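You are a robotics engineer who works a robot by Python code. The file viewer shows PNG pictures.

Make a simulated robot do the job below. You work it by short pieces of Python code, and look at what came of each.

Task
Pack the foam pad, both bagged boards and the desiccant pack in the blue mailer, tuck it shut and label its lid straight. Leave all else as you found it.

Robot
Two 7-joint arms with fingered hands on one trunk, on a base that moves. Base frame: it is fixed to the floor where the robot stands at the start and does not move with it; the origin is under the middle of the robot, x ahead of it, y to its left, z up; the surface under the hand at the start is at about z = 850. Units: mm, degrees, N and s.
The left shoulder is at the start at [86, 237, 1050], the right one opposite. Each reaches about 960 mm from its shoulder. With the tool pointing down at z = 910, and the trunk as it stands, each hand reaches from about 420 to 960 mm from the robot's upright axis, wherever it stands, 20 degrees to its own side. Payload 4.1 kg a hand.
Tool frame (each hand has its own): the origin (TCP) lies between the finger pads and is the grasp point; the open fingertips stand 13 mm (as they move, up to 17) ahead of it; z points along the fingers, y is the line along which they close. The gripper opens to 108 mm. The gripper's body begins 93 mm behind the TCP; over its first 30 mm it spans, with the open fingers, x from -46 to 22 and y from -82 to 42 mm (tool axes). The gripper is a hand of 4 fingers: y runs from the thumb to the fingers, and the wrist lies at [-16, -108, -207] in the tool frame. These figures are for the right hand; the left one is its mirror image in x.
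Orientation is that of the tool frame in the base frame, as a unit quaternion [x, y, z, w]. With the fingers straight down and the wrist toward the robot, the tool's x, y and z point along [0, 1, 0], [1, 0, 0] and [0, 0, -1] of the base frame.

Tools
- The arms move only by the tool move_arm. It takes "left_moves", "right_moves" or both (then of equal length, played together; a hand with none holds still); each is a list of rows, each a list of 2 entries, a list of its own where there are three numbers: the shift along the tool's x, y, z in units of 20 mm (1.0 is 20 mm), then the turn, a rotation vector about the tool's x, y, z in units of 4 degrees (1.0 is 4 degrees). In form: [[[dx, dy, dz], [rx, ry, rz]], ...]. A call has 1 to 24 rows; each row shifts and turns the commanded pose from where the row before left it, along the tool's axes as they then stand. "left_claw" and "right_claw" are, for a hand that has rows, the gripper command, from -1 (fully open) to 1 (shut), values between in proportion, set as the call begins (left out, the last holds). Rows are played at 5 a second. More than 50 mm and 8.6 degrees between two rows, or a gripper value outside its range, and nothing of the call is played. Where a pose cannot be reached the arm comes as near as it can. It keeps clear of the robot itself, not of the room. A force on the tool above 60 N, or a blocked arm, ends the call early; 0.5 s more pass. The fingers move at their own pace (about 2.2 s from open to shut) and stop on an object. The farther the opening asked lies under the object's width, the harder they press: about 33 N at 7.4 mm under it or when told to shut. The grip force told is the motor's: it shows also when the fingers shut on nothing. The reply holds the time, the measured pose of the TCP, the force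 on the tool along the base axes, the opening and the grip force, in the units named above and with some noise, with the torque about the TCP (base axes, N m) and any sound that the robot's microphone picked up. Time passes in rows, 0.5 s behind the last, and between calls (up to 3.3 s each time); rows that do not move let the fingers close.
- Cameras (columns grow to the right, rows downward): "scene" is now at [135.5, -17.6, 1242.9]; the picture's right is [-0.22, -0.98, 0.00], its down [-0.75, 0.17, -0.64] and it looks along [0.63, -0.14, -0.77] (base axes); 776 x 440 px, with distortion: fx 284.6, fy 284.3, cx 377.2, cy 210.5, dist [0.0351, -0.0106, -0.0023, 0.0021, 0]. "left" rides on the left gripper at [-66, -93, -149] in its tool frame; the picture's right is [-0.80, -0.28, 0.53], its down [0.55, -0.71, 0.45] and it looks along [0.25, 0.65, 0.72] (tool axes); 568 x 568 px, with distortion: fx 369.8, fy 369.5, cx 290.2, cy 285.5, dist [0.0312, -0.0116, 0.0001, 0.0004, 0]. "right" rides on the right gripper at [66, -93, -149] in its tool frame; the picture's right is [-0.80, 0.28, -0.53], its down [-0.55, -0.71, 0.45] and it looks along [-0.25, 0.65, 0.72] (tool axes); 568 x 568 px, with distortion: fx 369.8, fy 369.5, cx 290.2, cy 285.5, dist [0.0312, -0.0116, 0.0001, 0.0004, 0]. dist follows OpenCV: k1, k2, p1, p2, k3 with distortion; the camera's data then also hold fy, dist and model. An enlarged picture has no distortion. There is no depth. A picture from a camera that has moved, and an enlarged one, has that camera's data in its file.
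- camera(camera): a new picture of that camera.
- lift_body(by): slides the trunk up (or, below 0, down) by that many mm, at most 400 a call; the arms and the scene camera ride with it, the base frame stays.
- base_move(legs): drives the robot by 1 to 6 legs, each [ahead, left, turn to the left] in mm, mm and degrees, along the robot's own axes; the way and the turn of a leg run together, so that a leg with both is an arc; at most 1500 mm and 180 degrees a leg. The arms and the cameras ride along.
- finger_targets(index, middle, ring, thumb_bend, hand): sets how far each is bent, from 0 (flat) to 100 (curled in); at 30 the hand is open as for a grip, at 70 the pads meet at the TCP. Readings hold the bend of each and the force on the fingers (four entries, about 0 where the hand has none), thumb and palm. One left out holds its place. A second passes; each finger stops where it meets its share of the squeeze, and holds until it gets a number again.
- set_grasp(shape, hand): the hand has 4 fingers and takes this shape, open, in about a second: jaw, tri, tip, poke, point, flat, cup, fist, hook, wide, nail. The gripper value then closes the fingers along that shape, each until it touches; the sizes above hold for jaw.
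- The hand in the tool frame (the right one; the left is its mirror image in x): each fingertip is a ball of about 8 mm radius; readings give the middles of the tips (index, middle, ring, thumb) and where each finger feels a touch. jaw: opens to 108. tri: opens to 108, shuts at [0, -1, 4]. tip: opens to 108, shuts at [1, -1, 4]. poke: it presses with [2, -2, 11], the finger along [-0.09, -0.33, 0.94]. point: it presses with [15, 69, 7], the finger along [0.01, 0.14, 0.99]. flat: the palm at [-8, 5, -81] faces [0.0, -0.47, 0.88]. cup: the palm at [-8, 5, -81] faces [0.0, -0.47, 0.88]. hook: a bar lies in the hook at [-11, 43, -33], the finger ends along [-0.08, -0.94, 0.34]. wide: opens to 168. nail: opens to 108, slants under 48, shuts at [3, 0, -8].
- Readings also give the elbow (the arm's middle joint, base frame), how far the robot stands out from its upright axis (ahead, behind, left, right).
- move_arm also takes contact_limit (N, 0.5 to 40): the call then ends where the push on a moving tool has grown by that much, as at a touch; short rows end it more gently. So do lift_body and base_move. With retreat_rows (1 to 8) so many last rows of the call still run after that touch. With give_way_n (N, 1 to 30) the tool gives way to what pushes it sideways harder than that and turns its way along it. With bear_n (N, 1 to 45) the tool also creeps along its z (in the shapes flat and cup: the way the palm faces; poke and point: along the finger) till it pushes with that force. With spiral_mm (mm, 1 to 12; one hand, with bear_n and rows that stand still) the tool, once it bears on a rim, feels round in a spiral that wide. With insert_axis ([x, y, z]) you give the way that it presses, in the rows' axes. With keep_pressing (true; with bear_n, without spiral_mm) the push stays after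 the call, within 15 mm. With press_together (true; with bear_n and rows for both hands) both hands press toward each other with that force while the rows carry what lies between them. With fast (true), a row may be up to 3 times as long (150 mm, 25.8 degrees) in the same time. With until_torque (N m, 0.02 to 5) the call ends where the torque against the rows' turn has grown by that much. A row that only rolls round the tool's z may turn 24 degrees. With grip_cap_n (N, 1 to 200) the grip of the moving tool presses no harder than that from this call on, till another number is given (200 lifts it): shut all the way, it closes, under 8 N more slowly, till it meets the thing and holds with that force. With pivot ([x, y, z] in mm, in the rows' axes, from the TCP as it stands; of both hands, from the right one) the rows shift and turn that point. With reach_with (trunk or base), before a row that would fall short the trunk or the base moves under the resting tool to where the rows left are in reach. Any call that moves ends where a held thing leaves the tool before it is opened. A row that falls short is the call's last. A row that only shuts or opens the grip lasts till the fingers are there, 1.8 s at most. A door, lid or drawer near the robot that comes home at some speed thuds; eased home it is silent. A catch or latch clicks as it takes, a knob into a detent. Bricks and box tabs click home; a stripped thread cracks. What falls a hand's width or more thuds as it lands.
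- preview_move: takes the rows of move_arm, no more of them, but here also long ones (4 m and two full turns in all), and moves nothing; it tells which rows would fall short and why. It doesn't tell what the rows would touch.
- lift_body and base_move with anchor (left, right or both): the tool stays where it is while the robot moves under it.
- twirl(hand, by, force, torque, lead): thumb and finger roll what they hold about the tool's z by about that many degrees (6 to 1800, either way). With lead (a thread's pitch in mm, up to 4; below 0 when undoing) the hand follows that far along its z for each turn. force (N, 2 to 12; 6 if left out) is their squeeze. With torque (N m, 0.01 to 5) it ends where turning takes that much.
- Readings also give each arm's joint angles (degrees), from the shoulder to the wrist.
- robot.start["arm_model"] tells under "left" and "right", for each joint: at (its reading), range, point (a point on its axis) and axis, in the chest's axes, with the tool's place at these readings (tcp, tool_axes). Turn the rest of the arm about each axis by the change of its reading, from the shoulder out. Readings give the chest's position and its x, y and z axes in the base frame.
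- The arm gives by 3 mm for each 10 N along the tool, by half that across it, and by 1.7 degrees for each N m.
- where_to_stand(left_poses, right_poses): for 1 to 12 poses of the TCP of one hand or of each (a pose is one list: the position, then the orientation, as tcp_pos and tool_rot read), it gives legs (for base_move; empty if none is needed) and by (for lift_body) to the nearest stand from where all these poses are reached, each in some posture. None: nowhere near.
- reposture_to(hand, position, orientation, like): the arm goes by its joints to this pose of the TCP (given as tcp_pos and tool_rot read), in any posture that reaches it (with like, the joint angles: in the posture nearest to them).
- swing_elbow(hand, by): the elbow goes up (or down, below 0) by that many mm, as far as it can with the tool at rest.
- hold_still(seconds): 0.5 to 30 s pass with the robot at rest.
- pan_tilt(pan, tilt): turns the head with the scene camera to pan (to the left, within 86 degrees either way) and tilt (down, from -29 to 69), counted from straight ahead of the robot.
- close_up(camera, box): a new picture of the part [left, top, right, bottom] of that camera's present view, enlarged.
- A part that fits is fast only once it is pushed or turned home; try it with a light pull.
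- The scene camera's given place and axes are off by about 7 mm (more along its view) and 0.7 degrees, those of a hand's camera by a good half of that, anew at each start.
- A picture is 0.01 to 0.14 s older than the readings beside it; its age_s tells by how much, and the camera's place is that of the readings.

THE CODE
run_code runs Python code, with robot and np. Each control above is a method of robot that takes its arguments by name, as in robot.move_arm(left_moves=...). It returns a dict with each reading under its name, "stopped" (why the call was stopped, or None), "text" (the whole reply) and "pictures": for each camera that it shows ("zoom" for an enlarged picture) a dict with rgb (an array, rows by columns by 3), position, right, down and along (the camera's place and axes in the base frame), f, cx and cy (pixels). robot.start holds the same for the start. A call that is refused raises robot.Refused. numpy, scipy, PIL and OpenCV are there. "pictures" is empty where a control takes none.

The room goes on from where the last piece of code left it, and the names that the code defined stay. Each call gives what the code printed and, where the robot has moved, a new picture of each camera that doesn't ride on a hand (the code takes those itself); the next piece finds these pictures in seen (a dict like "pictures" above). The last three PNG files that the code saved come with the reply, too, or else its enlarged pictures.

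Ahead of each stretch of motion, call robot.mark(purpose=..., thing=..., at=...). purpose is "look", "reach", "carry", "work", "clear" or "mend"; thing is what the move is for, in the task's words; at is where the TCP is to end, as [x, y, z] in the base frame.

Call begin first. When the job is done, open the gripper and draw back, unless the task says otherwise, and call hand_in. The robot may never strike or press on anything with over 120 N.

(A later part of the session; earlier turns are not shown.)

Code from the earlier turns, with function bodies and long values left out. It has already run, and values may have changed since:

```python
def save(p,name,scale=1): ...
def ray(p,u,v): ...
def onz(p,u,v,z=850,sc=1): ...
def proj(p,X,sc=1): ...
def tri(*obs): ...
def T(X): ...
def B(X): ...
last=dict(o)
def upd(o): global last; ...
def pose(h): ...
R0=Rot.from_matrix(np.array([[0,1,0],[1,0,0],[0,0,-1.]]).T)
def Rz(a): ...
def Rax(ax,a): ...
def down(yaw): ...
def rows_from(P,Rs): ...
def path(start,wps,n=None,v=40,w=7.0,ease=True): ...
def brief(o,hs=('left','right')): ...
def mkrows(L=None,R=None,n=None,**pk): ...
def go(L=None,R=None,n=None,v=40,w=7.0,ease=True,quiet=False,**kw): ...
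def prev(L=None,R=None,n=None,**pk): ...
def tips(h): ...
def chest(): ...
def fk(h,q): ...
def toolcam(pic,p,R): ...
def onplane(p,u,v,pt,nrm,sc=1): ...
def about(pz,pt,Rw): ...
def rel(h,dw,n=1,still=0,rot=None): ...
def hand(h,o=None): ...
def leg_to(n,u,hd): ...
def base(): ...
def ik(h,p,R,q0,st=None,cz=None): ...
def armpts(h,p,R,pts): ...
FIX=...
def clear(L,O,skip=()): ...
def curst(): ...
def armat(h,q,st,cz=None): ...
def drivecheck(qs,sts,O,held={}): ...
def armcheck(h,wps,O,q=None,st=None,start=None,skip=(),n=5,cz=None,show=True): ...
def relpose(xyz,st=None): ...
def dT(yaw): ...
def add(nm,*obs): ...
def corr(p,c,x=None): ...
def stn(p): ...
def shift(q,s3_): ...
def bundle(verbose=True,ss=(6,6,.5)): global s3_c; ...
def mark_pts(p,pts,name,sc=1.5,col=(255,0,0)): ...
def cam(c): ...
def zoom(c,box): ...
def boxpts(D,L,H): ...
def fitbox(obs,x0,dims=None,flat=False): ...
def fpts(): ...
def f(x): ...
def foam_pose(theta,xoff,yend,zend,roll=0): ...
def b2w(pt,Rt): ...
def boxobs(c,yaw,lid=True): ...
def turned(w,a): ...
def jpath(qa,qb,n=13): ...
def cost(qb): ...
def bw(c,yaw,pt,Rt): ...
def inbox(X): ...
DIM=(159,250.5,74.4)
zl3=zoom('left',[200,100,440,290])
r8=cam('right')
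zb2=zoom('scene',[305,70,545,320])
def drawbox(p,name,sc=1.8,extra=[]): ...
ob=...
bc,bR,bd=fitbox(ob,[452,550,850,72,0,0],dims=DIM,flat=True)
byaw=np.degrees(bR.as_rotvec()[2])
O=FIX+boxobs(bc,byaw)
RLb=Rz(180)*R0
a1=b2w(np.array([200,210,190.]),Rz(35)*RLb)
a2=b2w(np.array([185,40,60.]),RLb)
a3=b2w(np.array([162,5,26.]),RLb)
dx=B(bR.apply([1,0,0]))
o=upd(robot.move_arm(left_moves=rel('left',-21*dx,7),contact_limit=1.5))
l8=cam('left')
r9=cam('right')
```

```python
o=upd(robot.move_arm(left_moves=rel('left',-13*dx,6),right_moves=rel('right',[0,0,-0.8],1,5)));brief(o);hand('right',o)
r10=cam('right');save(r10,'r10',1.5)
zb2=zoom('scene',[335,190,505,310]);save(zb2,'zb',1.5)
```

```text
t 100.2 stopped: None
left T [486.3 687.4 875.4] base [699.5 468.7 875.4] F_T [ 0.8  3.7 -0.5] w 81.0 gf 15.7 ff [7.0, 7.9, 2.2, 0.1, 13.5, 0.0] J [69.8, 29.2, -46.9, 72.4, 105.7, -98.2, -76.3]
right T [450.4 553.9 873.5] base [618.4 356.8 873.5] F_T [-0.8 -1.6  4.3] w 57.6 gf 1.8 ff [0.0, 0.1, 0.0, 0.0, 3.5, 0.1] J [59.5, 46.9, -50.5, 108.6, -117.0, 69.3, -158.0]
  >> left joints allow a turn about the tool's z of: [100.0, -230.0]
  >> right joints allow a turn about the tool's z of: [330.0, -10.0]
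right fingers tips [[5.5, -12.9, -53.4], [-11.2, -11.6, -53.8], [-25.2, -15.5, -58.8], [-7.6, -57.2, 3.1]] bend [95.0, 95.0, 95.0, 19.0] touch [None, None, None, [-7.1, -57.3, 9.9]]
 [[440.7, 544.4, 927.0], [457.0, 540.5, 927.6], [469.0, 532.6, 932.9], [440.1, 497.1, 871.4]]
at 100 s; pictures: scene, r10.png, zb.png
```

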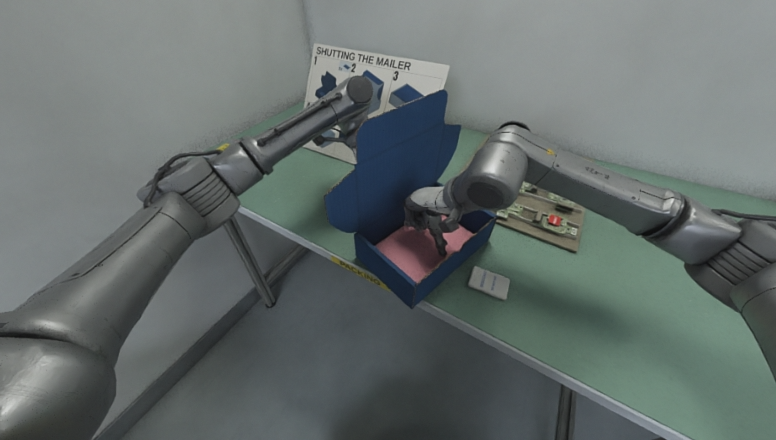

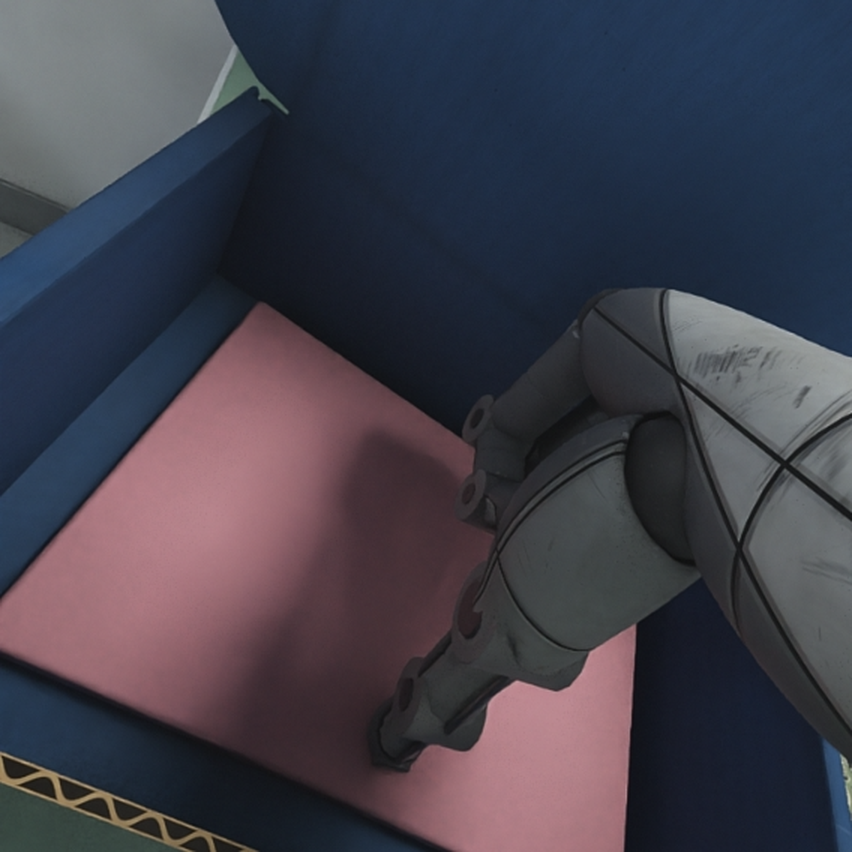

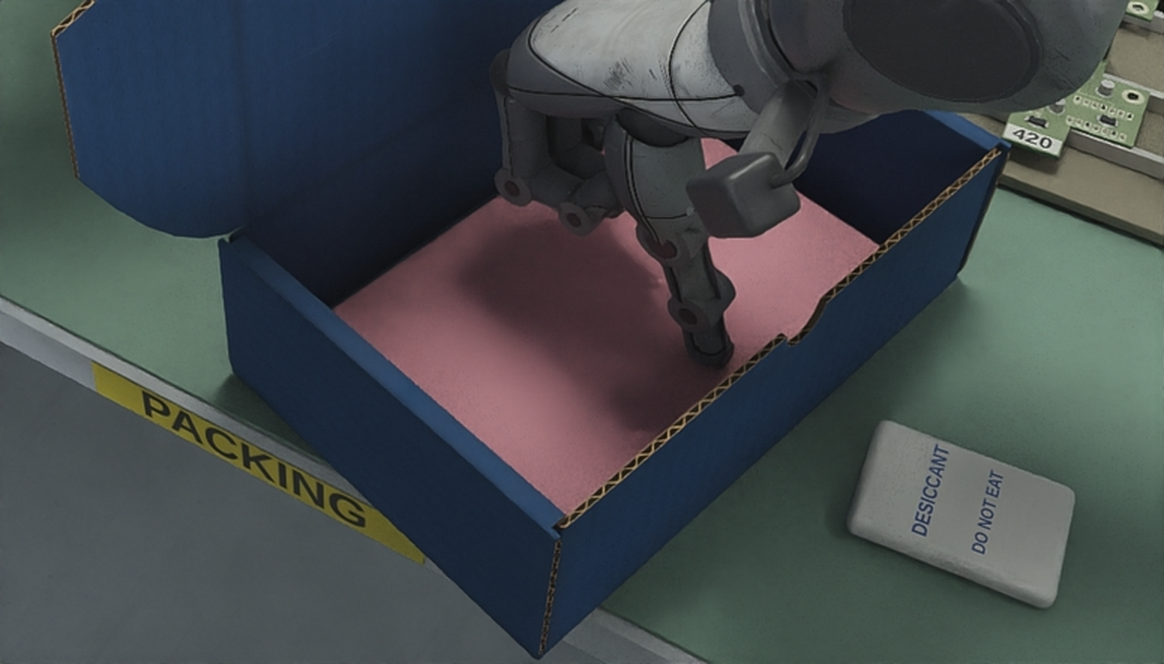

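```python
ob=[('FLt',zb2,556,536,1.5),('FRt',zb2,1010,143,1.5),('BLt',zb2,219,243,1.5),('FLb',zb2,539,659,1.5),('BLb',zb2,231,368,1.5),('FRb',zb2,958,277,1.5),('BLi',r10,218,274,1.5),('BLt',r10,255,87,1.5)]
bc,bR,bd=fitbox(ob,[449,541,850,72,0,0],dims=DIM,flat=True)
fp=B(bc+bR.apply([0,0,15])); fn=B(bR.apply([0,0,1]))
print('foam',[inbox(onplane(r10,*q,fp,fn,1.5)).round(1).tolist() for q in [(260,302),(0,652),(452,848),(630,700)]])
byaw=np.degrees(bR.as_rotvec()[2]); O=FIX+boxobs(bc,byaw)
Lw=(B([300,900,1030]),dT(-85))
Lwp=[b2w(np.array([200,30,70.]),RLb),b2w(np.array([260,150,160.]),Rz(12)*RLb),Lw]
Rg=Rax([1,0,0],-4)*R0
Rwp=[b2w(np.array([8,3,60.]),R0),b2w(np.array([-15,-10,103.]),Rg),b2w(np.array([-76,-48,103.]),Rg)]
armcheck('left',Lwp,O,skip=('table',)); armcheck('right',Rwp,O,skip=('table','mailer'))
prev(L=Lwp,R=Rwp,v=25)
```

```text
fit [447.1 538.1 850.   72.8   0.    0. ] rms mm 1.15
foam [[68.0, 95.4, 15.0], [-60.1, 89.3, 15.0], [-59.4, -36.9, 15.0], [7.1, -101.3, 15.0]]
left T [477.7 738.  920.5] q [  73.   33.  -45.   68.  109. -104.  -80.] err 0.0 elbow [ 185.  851. 1079.] (-6, 'fing', 'lid')
left T [ 380.9  830.9 1010.5] q [  69.   53.  -37.   85.  119. -105.  -67.] err 0.0 elbow [  80.  937. 1114.] (42, 'fing', 'lid')
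left T [ 300.  900. 1030.] q [  62.   68.  -32.   92.  124. -103.  -64.] err 0.0 elbow [ -17.  972. 1129.] (100, 'fing', 'tuck')
right T [446.6 546.6 910.5] q [  61.   49.  -48.  110. -113.   70. -159.] err 0.0 elbow [ 482.  117. 1051.] (-21, 'fing', 'lid')
right T [452.2 520.8 953.5] q [  64.   53.  -46.  113. -110.   74. -158.] err 0.0 elbow [ 485.  100. 1083.] (-9, 'fing', 'lid')
right T [470.4 451.3 953.5] q [  58.   64.  -42.  117. -104.   70. -165.] err 0.0 elbow [ 462.   24. 1091.] (21, 'fing', 'lid')
16 rows: every row is in reach
left fingertips at the last pose, as now bent (base frame): [[578.0, 691.0, 1025.0], [596.0, 685.0, 1026.0], [614.0, 680.0, 1030.0], [620.0, 778.0, 1028.0]]
right fingertips at the last pose, as now bent (base frame): [[585.0, 250.0, 1005.0], [598.0, 241.0, 1006.0], [607.0, 229.0, 1013.0], [570.0, 206.0, 949.0]]
at 100 s; pictures: scene
```

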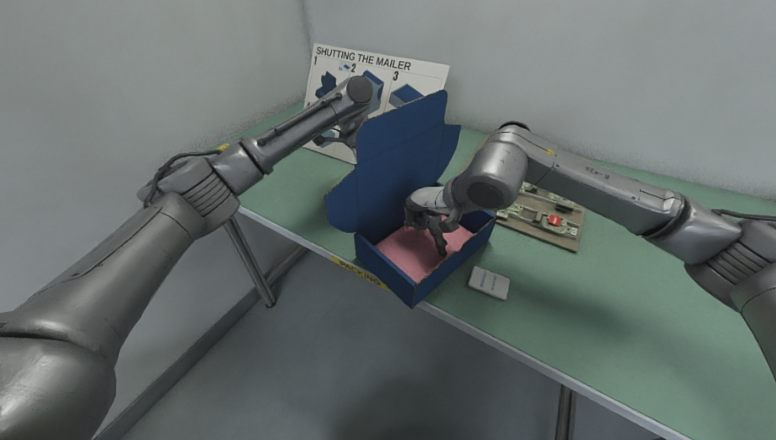

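```python
Rwp[0]=b2w(np.array([6,3,62.]),R0)
robot.mark(purpose='mend',thing='blue mailer',at=b2w(np.array([-78,-48,56.]),Rg)[0].tolist())
o=go(L=Lwp,R=Rwp,v=25,right_claw=0.25);hand('right',o);print([inbox(x).round(1).tolist() for x in tips('right')])
r9=cam('right');save(r9,'r9',1.5)
l8=cam('left');save(l8,'l8',1.5)
```

```text
t 104.7 stopped: None
left T [ 300.5  898.4 1030.4] base [ 601.2  732.1 1030.4] F_T [ 0.1  0.3 -0.3] w 81.8 gf 16.1 ff [7.4, 3.2, 2.4, 0.1, 12.9, 0.0] J [64.6, 69.9, -36.1, 92.8, 126.3, -100.6, -64.8]
right T [469.2 452.3 952.3] base [599.7 255.1 952.3] F_T [-0.1  0.5 -0.2] w 63.5 gf 0.1 ff [0.1, 0.0, 0.1, 0.1, 0.0, 0.1] J [57.8, 64.2, -41.6, 117.9, -104.4, 69.8, -164.5]
  >> left joints allow a turn about the tool's z of: [110.0, -220.0]
  >> right joints allow a turn about the tool's z of: [340.0, 0.0]
right wide tips [[8.6, 38.8, 4.3], [-9.8, 39.5, 3.9], [-26.6, 39.2, -0.6], [-3.7, -38.7, 2.8]] bend [46.0, 46.0, 47.0, 47.0] touch None
 [[472.9, 491.8, 947.6], [490.6, 487.0, 949.3], [506.2, 481.8, 954.9], [461.4, 414.2, 949.6]]
[[-36.6, -38.4, 97.1], [-35.9, -56.7, 98.8], [-36.3, -73.2, 104.4], [-114.1, -50.5, 99.1]]
at 105 s; pictures: scene, r9.png, l8.png
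```

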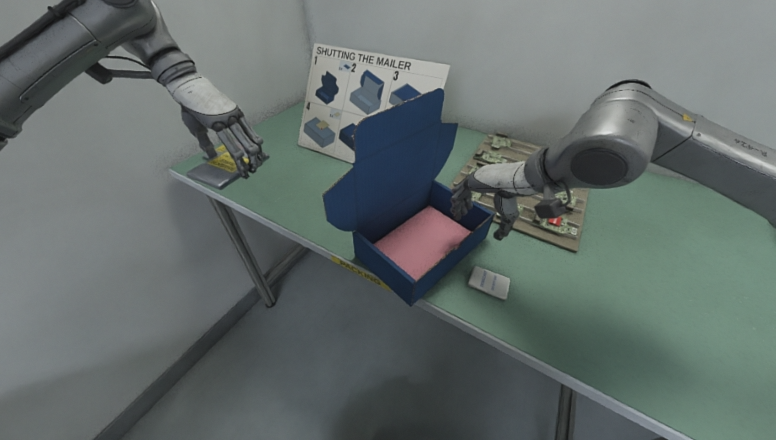

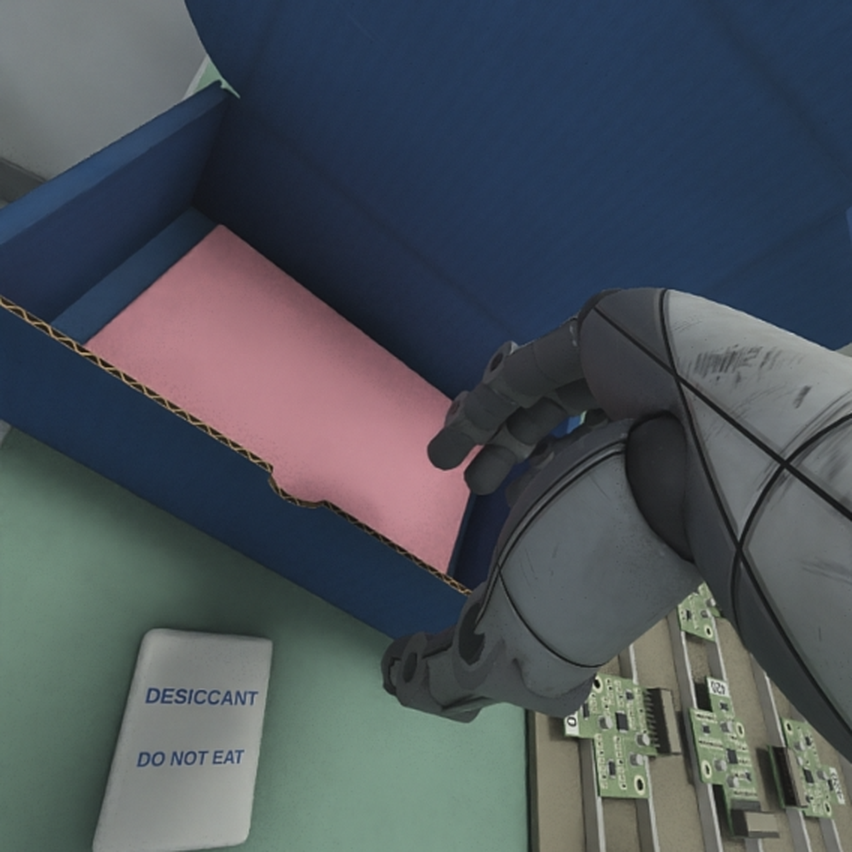

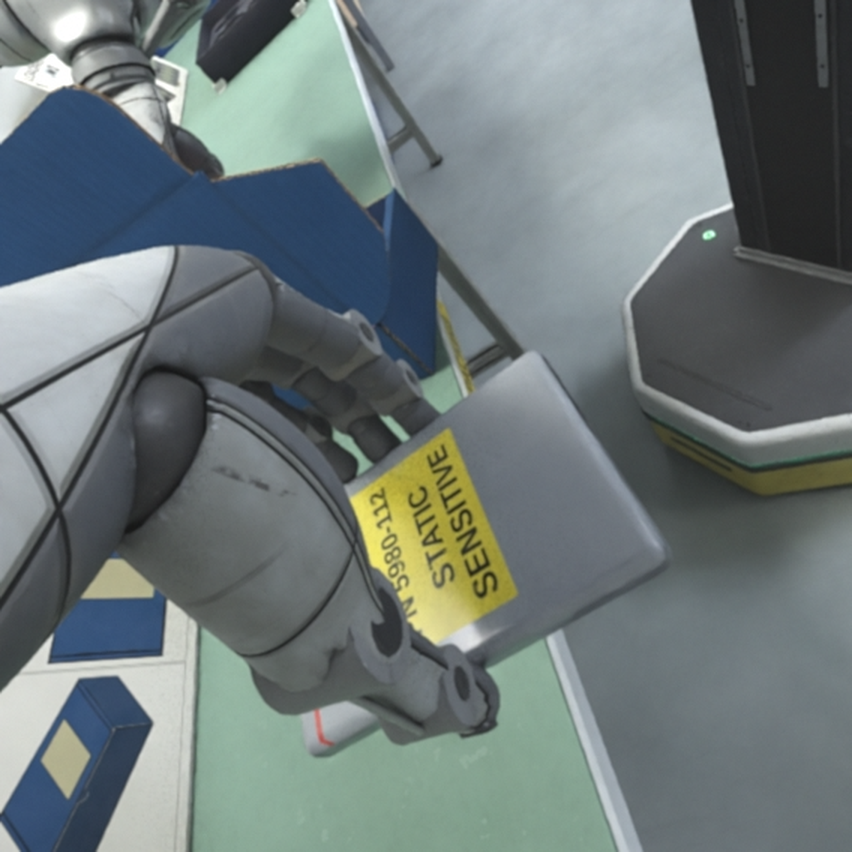

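```python
zb2=zoom('scene',[335,170,525,310])
ob=[('BLi',r9,194,205,1.5),('BLt',r9,220,80,1.5),('notch',r9,297,502,1.5),('FLt',l8,394,187,1.5),('FLb',l8,440,246,1.5),('BLb',l8,436,375,1.5)]
bc,bR,bd=fitbox(ob,[449,541,850,72,0,0],dims=DIM,flat=True)
drawbox(zb2,'zb',1.6)
print('desic',[T(onz(r9,*q,857,1.5)).round(0).tolist() for q in [(145,628),(273,639),(248,846)]],'rack edge',T(onz(r9,528,800,853,1.5)))
byaw=np.degrees(bR.as_rotvec()[2]); O=FIX+boxobs(bc,byaw)
gp=np.array([-78.,-48,57])
seq=[((446,585),byaw-4),((444,612),52),((446,614),28),((466,606),0)]
g0=b2w(gp,Rg); W=[bw(c,y_,gp,Rg) for c,y_ in seq]
armcheck('right',[g0]+W,FIX,skip=('table',))
prev(R=[g0]+W,v=20,w=5.5)
```

```text
fit [451.  545.8 850.   74.4   0.    0. ] rms mm 2.82
desic [[404.0, 429.0, 857.0], [454.0, 433.0, 857.0], [460.0, 363.0, 857.0]] rack edge [601.2 379.8 853. ]
right T [476.2 457.8 907.5] q [  54.   62.  -44.  115. -108.   66. -168.] err 0.0 elbow [ 458.   25. 1064.] (94, 'fing', 'rack')
right T [465.  495.4 907.5] q [  58.   56.  -46.  115. -114.   71. -159.] err 0.0 elbow [ 472.   68. 1058.] (96, 'fing', 'rack')
right T [433.8 521.  907.5] q [  62.   47.  -48.  120. -127.   87. -131.] err 0.0 elbow [ 483.  128. 1052.] (104, 'fing', 'rack')
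right T [399.7 535.  907.5] q [  66.   36.  -51.  122. -136.  110. -104.] err 0.0 elbow [ 482.  209. 1042.] (121, 'fing', 'rack')
right T [388.  558.  907.5] q [  84.   30.  -70.  110. -122.  114.  -66.] err 0.0 elbow [ 479.  290. 1135.] (135, 'fore', 'rack')
19 rows: every row is in reach
right fingertips at the last pose, as now bent (base frame): [[601.0, 377.0, 903.0], [594.0, 359.0, 904.0], [588.0, 344.0, 909.0], [523.0, 393.0, 905.0]]
at 105 s; pictures: scene, zb.png
```

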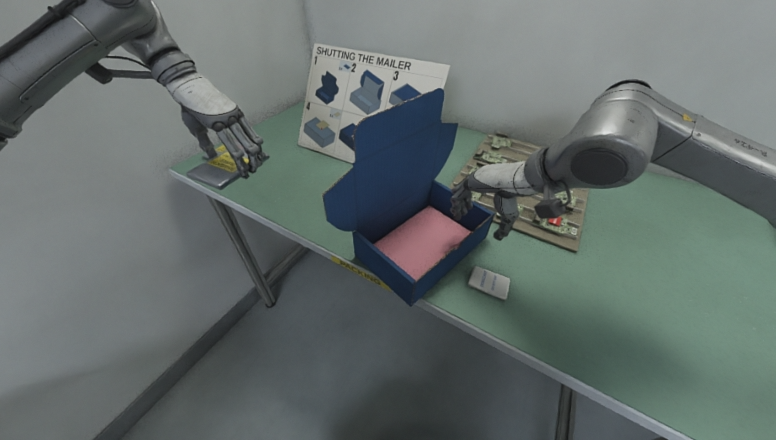

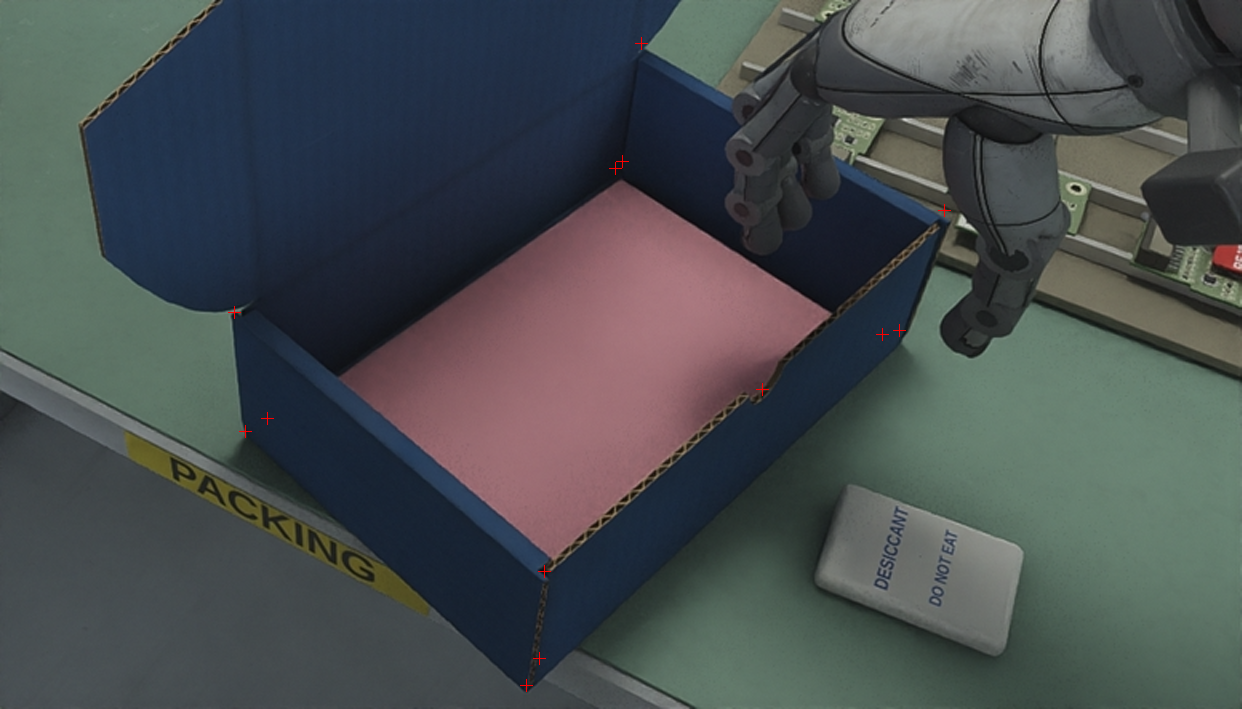

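```python
ob=[('BLi',r9,194,205,1.5),('BLt',r9,220,80,1.5),('notch',r9,297,502,1.5),('FLt',zb2,546,580,1.6),('FRt',zb2,947,218,1.6),('BLt',zb2,232,316,1.6),('FLb',zb2,526,692,1.6),('BLb',zb2,246,434,1.6),('FRb',zb2,903,342,1.6)]
bc,bR,bd=fitbox(ob,[449,541,850,72,0,0],dims=DIM,flat=True);byaw=np.degrees(bR.as_rotvec()[2])
g0=b2w(gp,Rg)
o=go(R=[g0],v=16,right_claw=0.6)
o=upd(robot.move_arm(right_moves=[[[0,0,0],[0,0,0]]]*5,right_claw=1,grip_cap_n=18));brief(o,['right']);hand('right',o)
r9=cam('right');save(r9,'r9',1.5)
```

```text
fit [450.6 544.6 850.   74.    0.    0. ] rms mm 2.44
t 106.2 stopped: None
right T [474.6 456.7 907.4] base [606.3 257.3 907.4] F_T [-0.5  0.  -0.3] w 35.7 gf 0.2 ff [0.0, 0.0, 0.0, 0.0, 0.0, 0.0] J [54.0, 62.5, -44.0, 116.4, -108.2, 66.0, -167.2]
  >> right joints allow a turn about the tool's z of: [340.0, 0.0]
t 108.9 stopped: None
right T [474.6 456.5 907.6] base [606.2 257.2 907.6] F_T [-0.4 -0.1  0.1] w 0.0 gf 17.8 ff [10.1, 3.8, 2.9, 0.1, 17.0, 0.0] J [54.0, 62.6, -44.0, 116.4, -108.1, 65.9, -167.3]
  >> right joints allow a turn about the tool's z of: [340.0, 0.0]
right wide tips [[8.3, 4.2, 4.1], [-9.6, 4.0, 3.5], [-28.1, 4.5, 0.5], [0.7, -9.5, 2.4]] bend [70.0, 71.0, 71.0, 68.0] touch [[8.5, -0.7, 4.3], [-9.8, -2.3, 3.1], [-27.9, -2.3, 0.5], [1.0, -3.6, 3.8]]
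 [[468.0, 462.8, 903.0], [485.1, 457.7, 904.8], [502.8, 453.1, 909.0], [471.4, 447.6, 905.1]]
at 109 s; pictures: scene, r9.png
```

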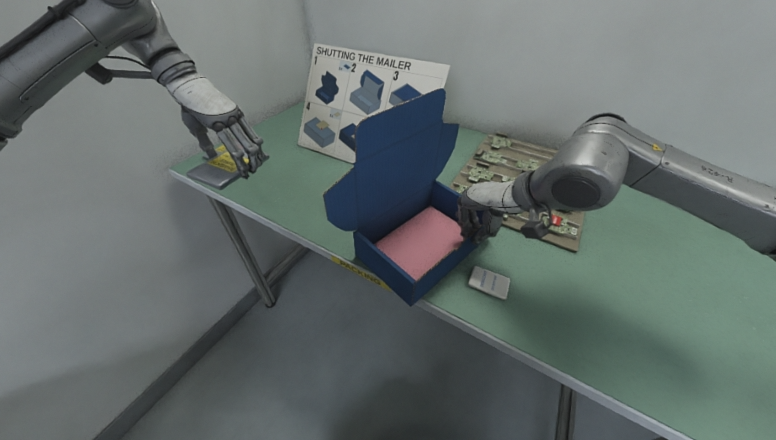

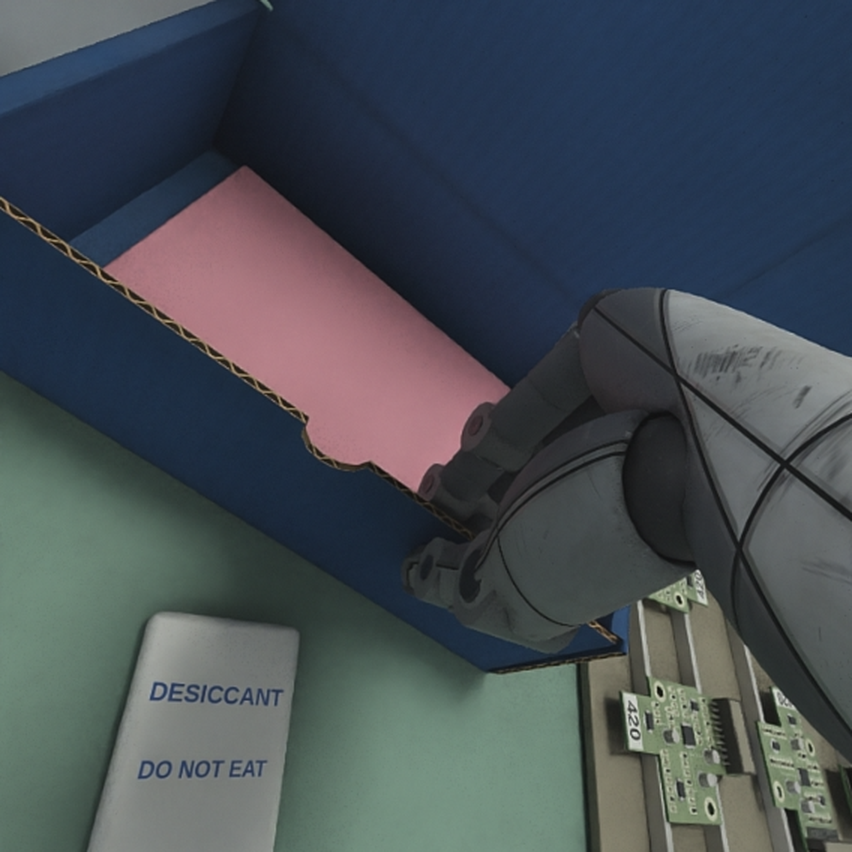

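```python
gp2=gp+[2,0,1.5]
W=[bw(c,y_,gp2,Rg) for c,y_ in [((446,585),byaw-4),((443,614),52),((445,616),28),((466,608),-1)]]
robot.mark(purpose='mend',thing='blue mailer',at=W[-1][0].tolist())
o=go(R=W,v=18,w=5);hand('right',o);print(T(last['right_elbow']))
s10=cam('scene');save(s10,'s10',2)
r9=cam('right');save(r9,'r9',1.5)
l8=cam('left');save(l8,'l8',1.5)
```

```text
t 113.3 stopped: None
right T [391.2 560.  907.7] base [565.2 383.6 907.7] F_T [0.1 0.4 0.4] w 0.0 gf 17.6 ff [9.3, 3.9, 3.0, 0.0, 16.5, 0.0] J [90.4, 30.6, -77.4, 109.4, -117.2, 108.0, -61.1]
  >> right joints allow a turn about the tool's z of: [260.0, -90.0]
right wide tips [[8.3, 4.2, 4.1], [-9.6, 4.0, 3.5], [-26.8, 4.0, -0.2], [0.7, -9.5, 2.4]] bend [70.0, 71.0, 71.0, 68.0] touch [[7.9, -0.8, 4.1], [-9.8, -1.2, 4.1], [-27.0, -0.8, 0.0], [1.2, -4.3, 3.7]]
 [[395.5, 567.9, 903.0], [395.0, 550.1, 904.9], [394.7, 533.2, 909.9], [381.7, 560.7, 905.2]]
[ 474.8  297.8 1178.1]
at 113 s; pictures: scene, s10.png, r9.png, l8.png
```

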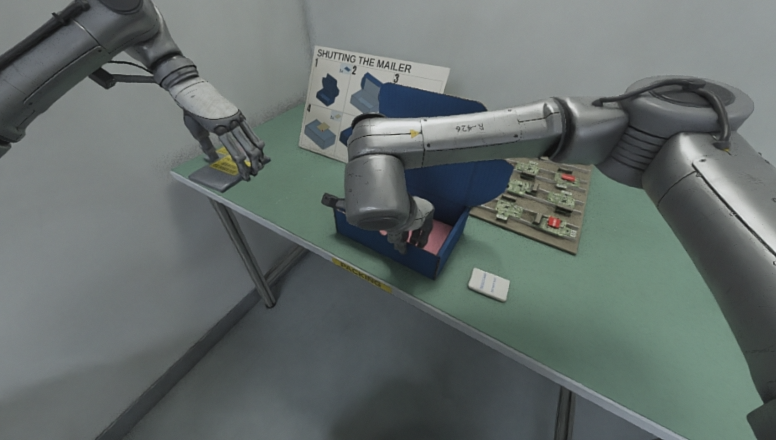

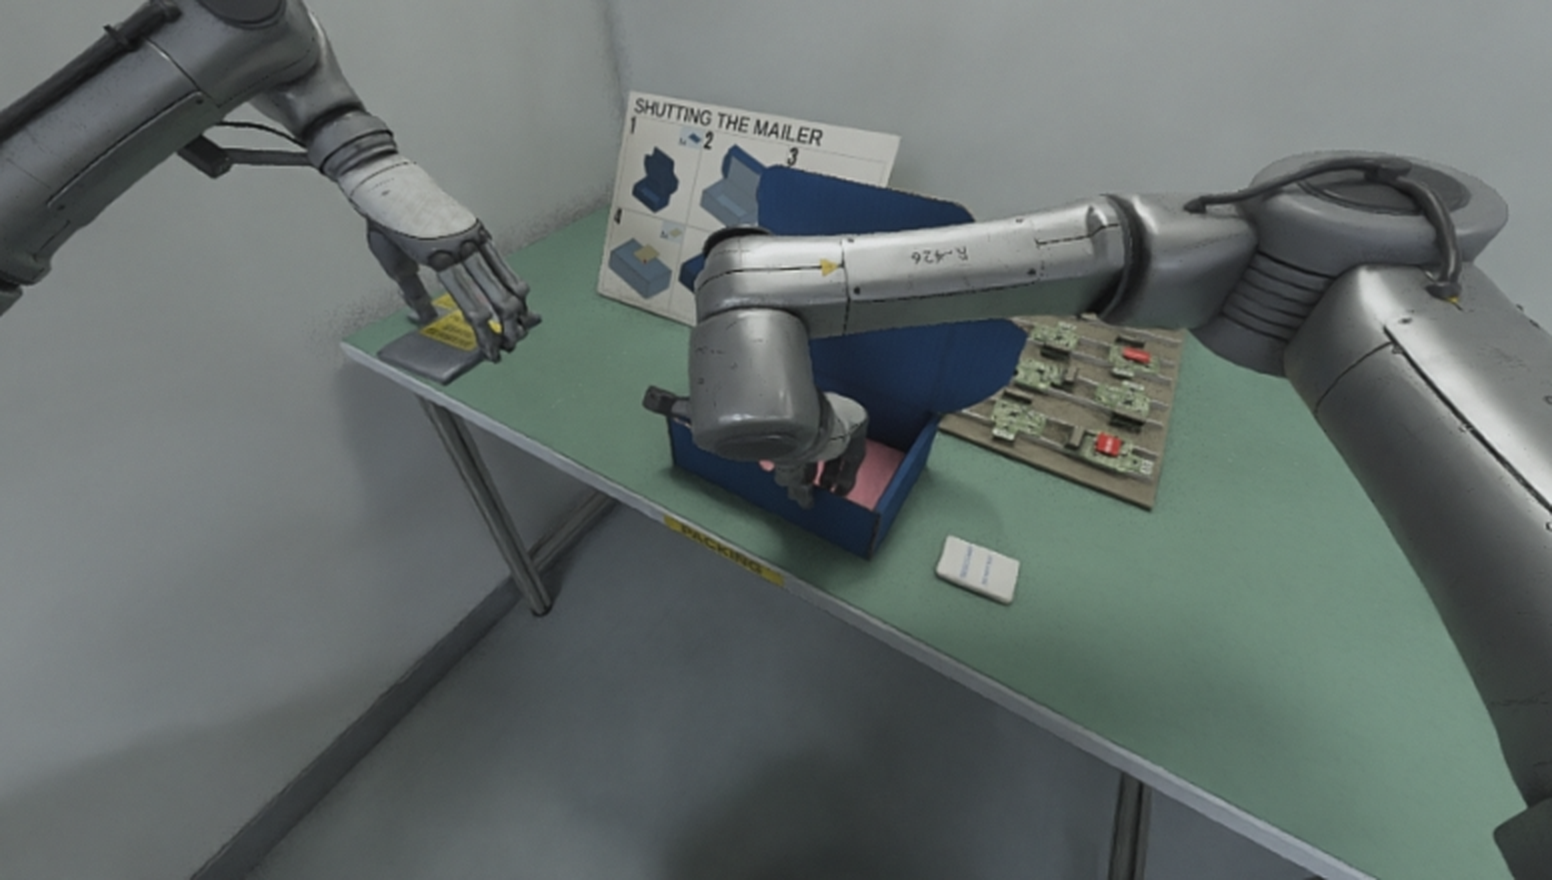

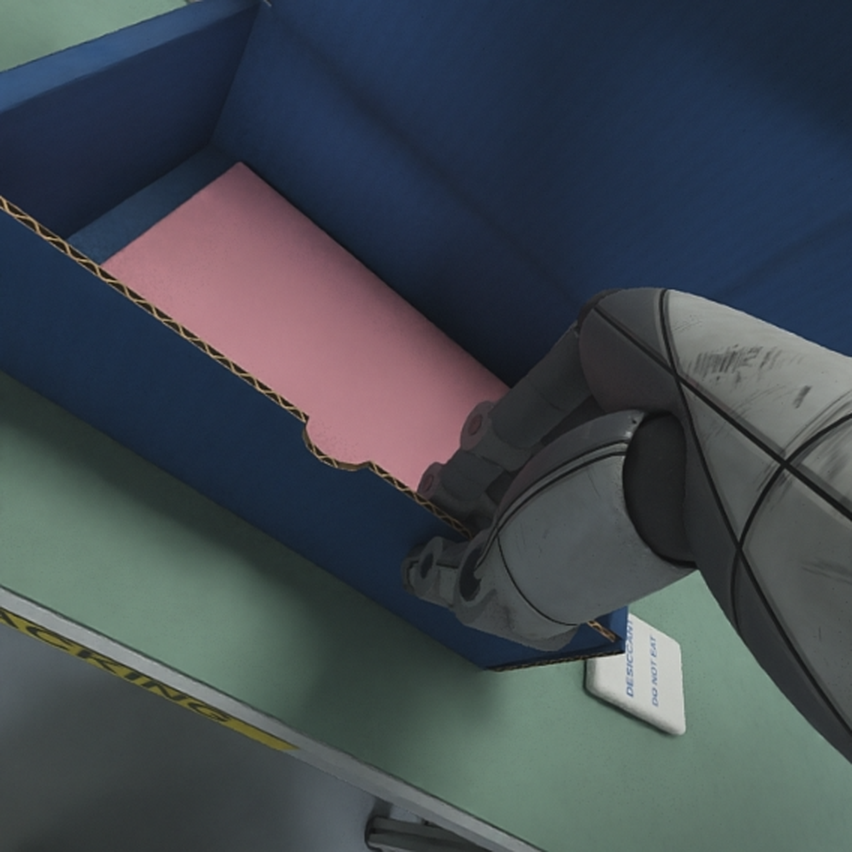

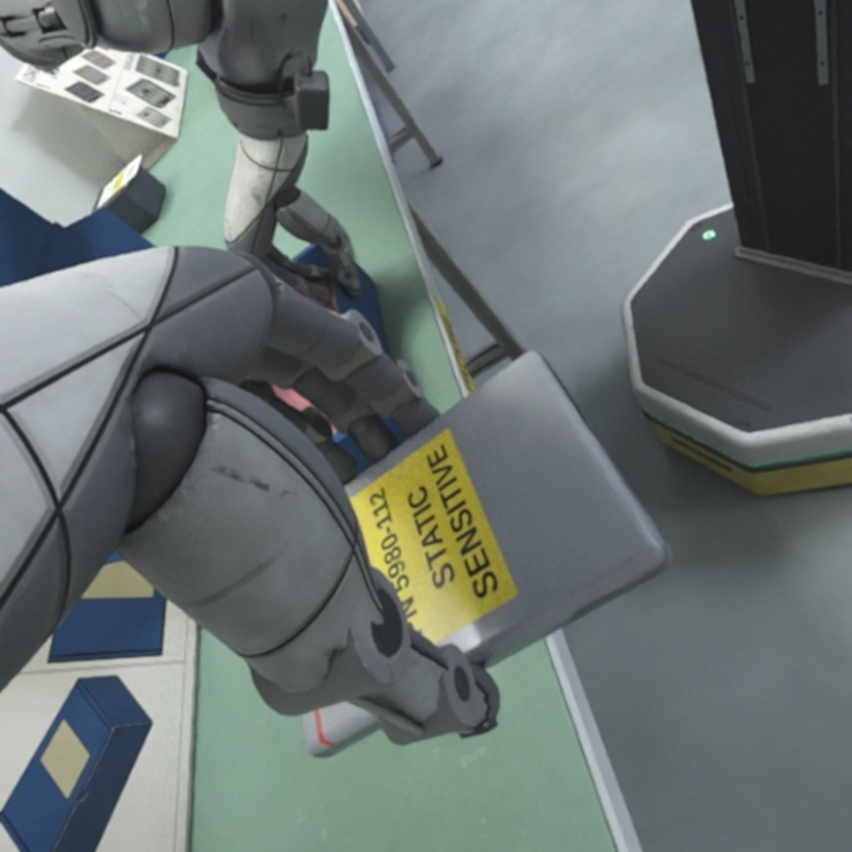

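```python
ob=[('BLi',r9,211,146,1.5),('notch',r9,338,466,1.5),('FRb',r9,487,670,1.5),('FRt',r9,627,656,1.5),('FLb',s10,672,467,2),('FRb',s10,870,559,2),('FRt',s10,878,514,2),('BRt',s10,941,415,2),('BRb',s10,927,467,2)]
bc,bR,bd=fitbox(ob,[466,608,850,0,0,0],dims=DIM,flat=True);byaw=np.degrees(bR.as_rotvec()[2])
O=FIX+boxobs(bc,byaw)
print('desic',[T(onz(r9,*q,857,1.5)).round(0).tolist() for q in [(585,690),(687,738),(680,643)]],[T(onz(s10,*q,857,2)).round(0).tolist() for q in [(935,569),(946,534),(1022,561),(1012,601)]])
RLp=Rax([0,1,0],-3)*Rz(-90)*R0
dyaw=4.5; Rdz=dT(dyaw); pd=B([432,396,0])+Rdz.apply([6,0,0])
Lwp=[b2w(np.array([-70,150,165.]),Rz(5)*RLp),b2w(np.array([-10,36,125.]),RLp),b2w(np.array([-5,31,95.]),RLp)]
Rwp=[b2w(np.array([-77,-50,108.]),Rg),(B([405,450,965]),dT(3)),(np.r_[pd[:2],900],Rdz)]
qq=armcheck('left',Lwp+[b2w(np.array([-5,30,29.]),RLp)],O,skip=('table','mailer')); armcheck('right',Rwp,O,skip=('table','mailer'))
prev(L=Lwp,R=Rwp,v=28)
```

```text
fit [467.1 608.3 850.   -1.1   0.    0. ] rms mm 3.88
desic [[400.0, 430.0, 857.0], [408.0, 352.0, 857.0], [458.0, 357.0, 857.0]] [[406.0, 430.0, 857.0], [452.0, 433.0, 857.0], [458.0, 361.0, 857.0], [409.0, 359.0, 857.0]]
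left T [ 400.   759.6 1015.5] q [ 70.  54. -41.  97. 117. -89. -53.] err 0.0 elbow [  77.  939. 1123.] (101, 'knuckle', 'tuck')
left T [457.8 644.4 975.5] q [ 73.  39. -48.  94. 110. -84. -50.] err 0.0 elbow [ 158.  882. 1100.] (28, 'wrist', 'tuck')
left T [462.7 639.4 945.5] q [ 71.  38. -49.  94. 107. -83. -51.] err 0.0 elbow [ 160.  878. 1084.] (21, 'fore', 'tuck')
left T [462.7 638.4 879.5] q [ 66.  37. -52.  93. 103. -79. -55.] err 0.0 elbow [ 153.  874. 1048.] (18, 'fore', 'lid')
right T [389.1 559.7 958.5] q [  94.   32.  -74.  109. -113.  110.  -63.] err 0.0 elbow [ 475.  294. 1208.] (69, 'fing', 'lid')
right T [405. 450. 965.] q [  90.   52.  -71.  129. -113.  105.  -65.] err 0.0 elbow [ 491.  161. 1216.] (52, 'fing', 'lid')
right T [431.5 402.  900. ] q [  81.   60.  -76.  133. -123.   97.  -68.] err 0.0 elbow [ 487.   97. 1183.] (31, 'fing', 'lid')
14 rows: every row is in reach
left fingertips at the last pose, as now bent (base frame): [[635.0, 392.0, 941.0], [652.0, 384.0, 943.0], [669.0, 378.0, 948.0], [685.0, 475.0, 944.0]]
right fingertips at the last pose, as now bent (base frame): [[552.0, 229.0, 897.0], [547.0, 212.0, 897.0], [542.0, 196.0, 901.0], [537.0, 227.0, 898.0]]
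at 113 s; pictures: scene
```

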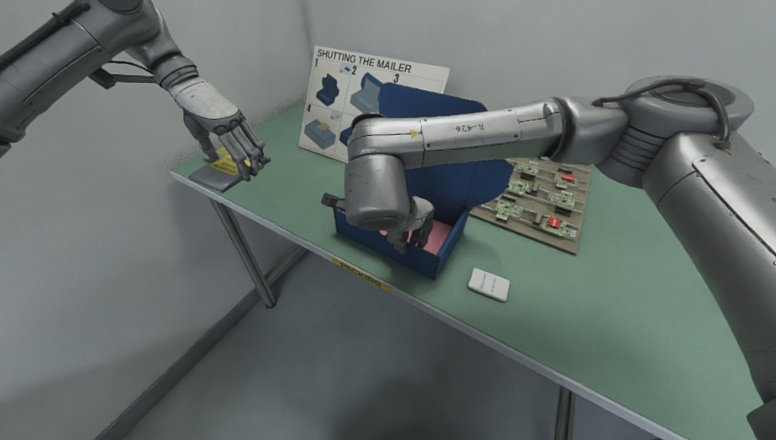

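```python
Z0=[[0,0,0],[0,0,0]]
robot.mark(purpose='carry',thing='bagged board',at=b2w(np.array([-5,30,29.]),RLp)[0].tolist())
a=mkrows(L=Lwp,R=Rwp,v=28)
o=upd(robot.move_arm(left_moves=[Z0]*2+a['left_moves'],right_moves=[Z0]*2+a['right_moves'],right_claw=0.15));brief(o);hand('right',o);hand('left',o)
s10=cam('scene');save(s10,'s10',2)
r9=cam('right');save(r9,'r9',1.5)
l8=cam('left');save(l8,'l8',1.5)
```

```text
t 119.6 stopped: None
left T [463.2 639.1 947.3] base [660.7 431.8 947.3] F_T [0.3 0.4 0.2] w 80.8 gf 16.0 ff [7.4, 3.2, 2.6, 0.0, 13.1, 0.1] J [70.7, 38.3, -48.4, 94.8, 106.9, -82.4, -50.3]
right T [430.5 402.3 901.6] base [545.7 222.2 901.6] F_T [-0.   0.1  0.4] w 71.9 gf 0.1 ff [0.0, 0.0, 0.0, 0.0, 0.1, 0.0] J [94.4, 59.5, -91.4, 133.5, -120.6, 88.5, -60.8]
  >> left joints allow a turn about the tool's z of: [130.0, -200.0]
  >> right joints allow a turn about the tool's z of: [270.0, -70.0]
right wide tips [[9.0, 43.5, 4.7], [-10.3, 43.5, 3.8], [-26.6, 44.7, 0.9], [-4.4, -43.5, 3.0]] bend [44.0, 44.0, 44.0, 43.0] touch None
 [[473.2, 414.5, 896.6], [474.7, 395.3, 897.6], [477.1, 379.1, 900.5], [387.5, 394.6, 898.8]]
left jaw tips [[-9.5, 45.2, 4.3], [9.7, 45.9, 4.2], [27.4, 45.8, 0.4], [5.7, -50.7, 3.2]] bend [42.0, 42.0, 42.0, 39.0] touch [[-10.1, 40.0, 3.7], [10.0, 40.3, 4.3], [27.2, 39.4, 1.1], [5.4, -44.5, 3.0]]
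 [[453.3, 594.0, 942.6], [472.5, 593.0, 943.8], [489.9, 592.9, 948.6], [469.7, 689.7, 944.2]]
at 120 s; pictures: scene, s10.png, r9.png, l8.png
```

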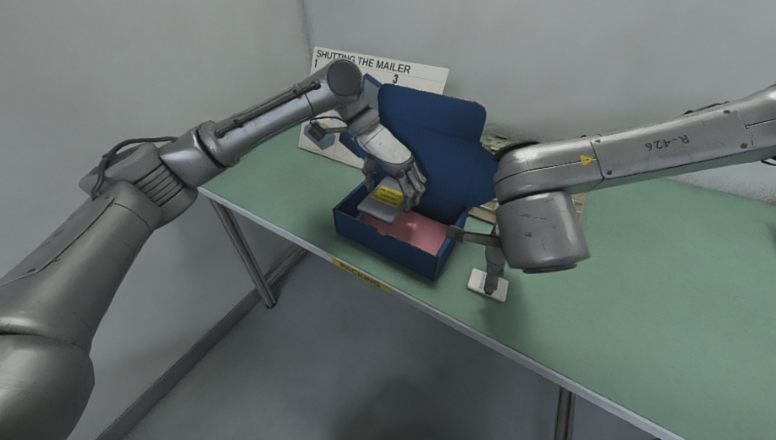

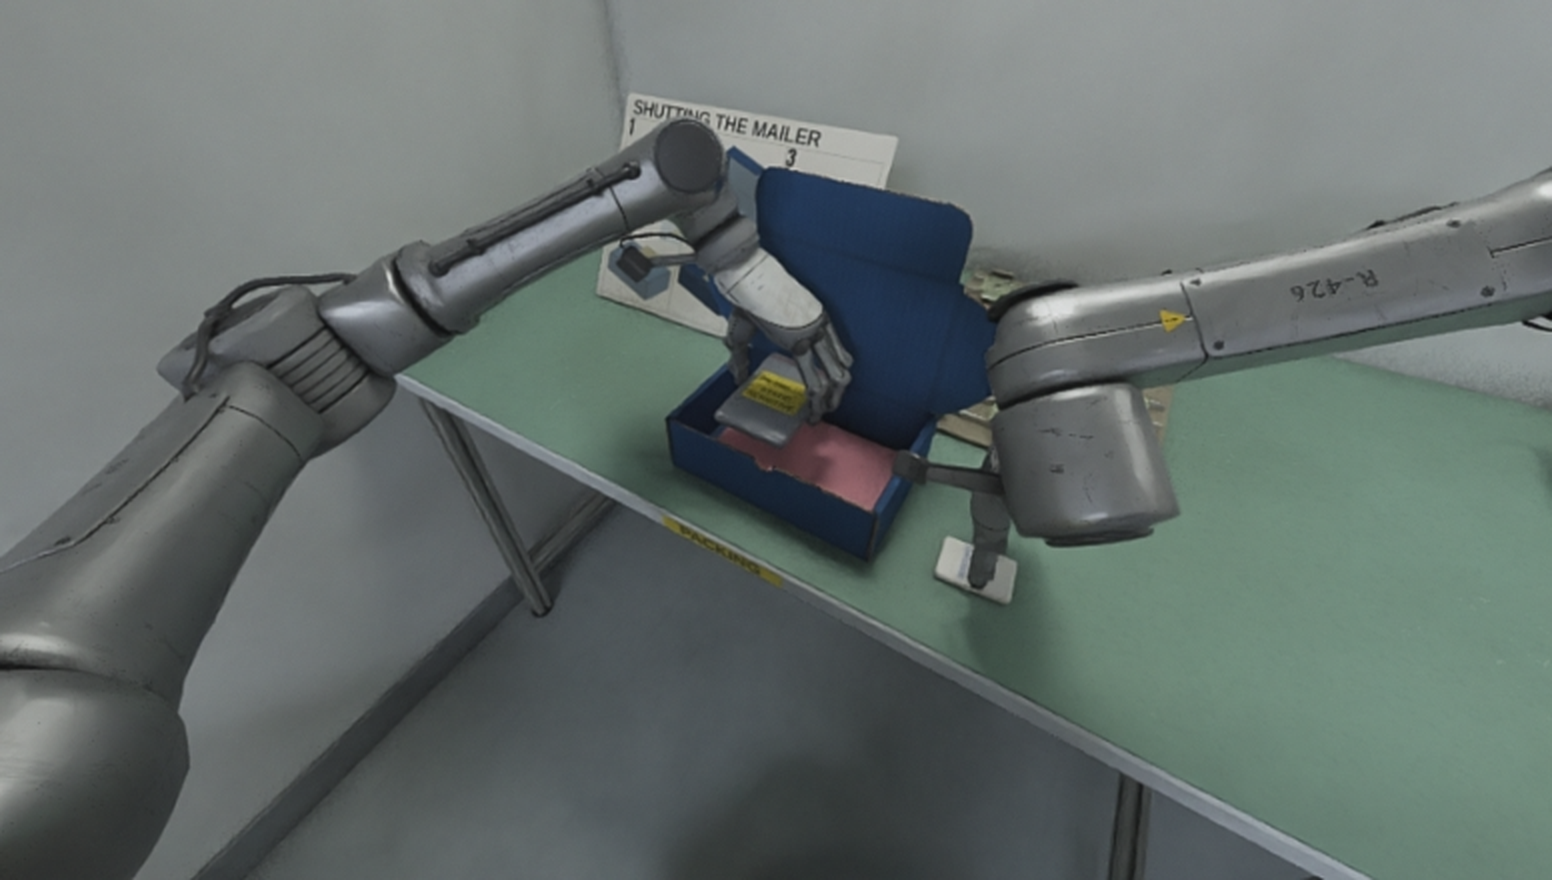

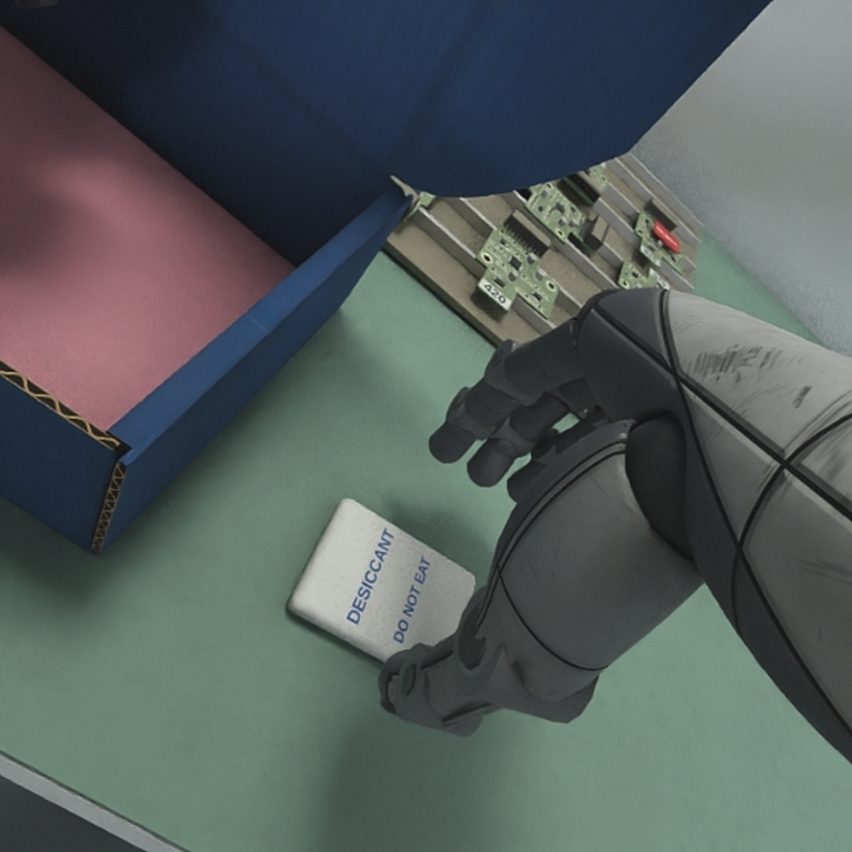

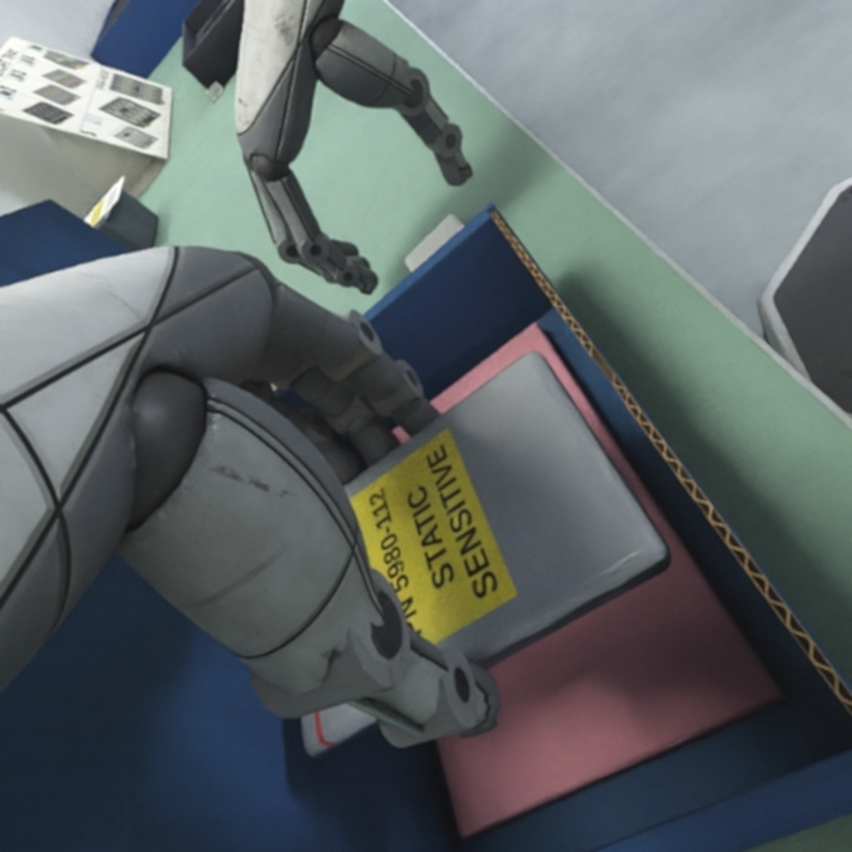

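```python
ob=[('FRt',r9,123,463,1.5),('FRb',r9,99,555,1.5),('BRt',r9,413,195,1.5),('BRb',r9,341,305,1.5),('FRt',l8,493,203,1.5),('FLb',s10,671,467,2),('FLt',s10,665,417,2),('FRb',s10,867,561,2),('FRt',s10,876,515,2)]
bc,bR,bd=fitbox(ob,[466,608,850,0,0,0],dims=DIM,flat=True);byaw=np.degrees(bR.as_rotvec()[2])
fp=B(bc+bR.apply([0,0,15])); fn=B(bR.apply([0,0,1]))
print('foam',[inbox(onplane(l8,*q,fp,fn,1.5)).round(1).tolist() for q in [(535,323),(784,696),(462,838)]])
p,R=pose('left'); bp_=p+R.apply([0,0,4])
print('bag',[inbox(onplane(l8,*q,bp_,R.apply([0,0,1]),1.5)).round(1).tolist() for q in [(535,348),(675,560),(312,762)]], inbox(p))
dc=[T(onz(r9,*q,858,1.5)) for q in [(345,495),(284,608),(480,578)]];print('desic',dc,(dc[1]+dc[2])/2, np.degrees(np.arctan2(*(dc[0]-dc[1])[1::-1])),np.degrees(np.arctan2(*(dc[0]-dc[2])[1::-1]))-90)
```

```text
fit [466.5 610.  850.   -1.7   0.    0. ] rms mm 1.97
foam [[-60.0, -100.8, 15.0], [-61.6, 95.9, 15.0], [65.6, 96.7, 15.0]]
bag [[-61.7, -15.4, 89.7], [-63.5, 70.3, 89.4], [57.4, 73.6, 96.1]] [-4.1 29.  96.8]
desic [array([448.6, 429.8, 858. ]), array([397.7, 427.2, 858. ]), array([454. , 359.5, 858. ])] [425.8 393.3 858. ] 2.910357582214086 4.339266801468682
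at 120 s; pictures: none, as the robot has not moved
```

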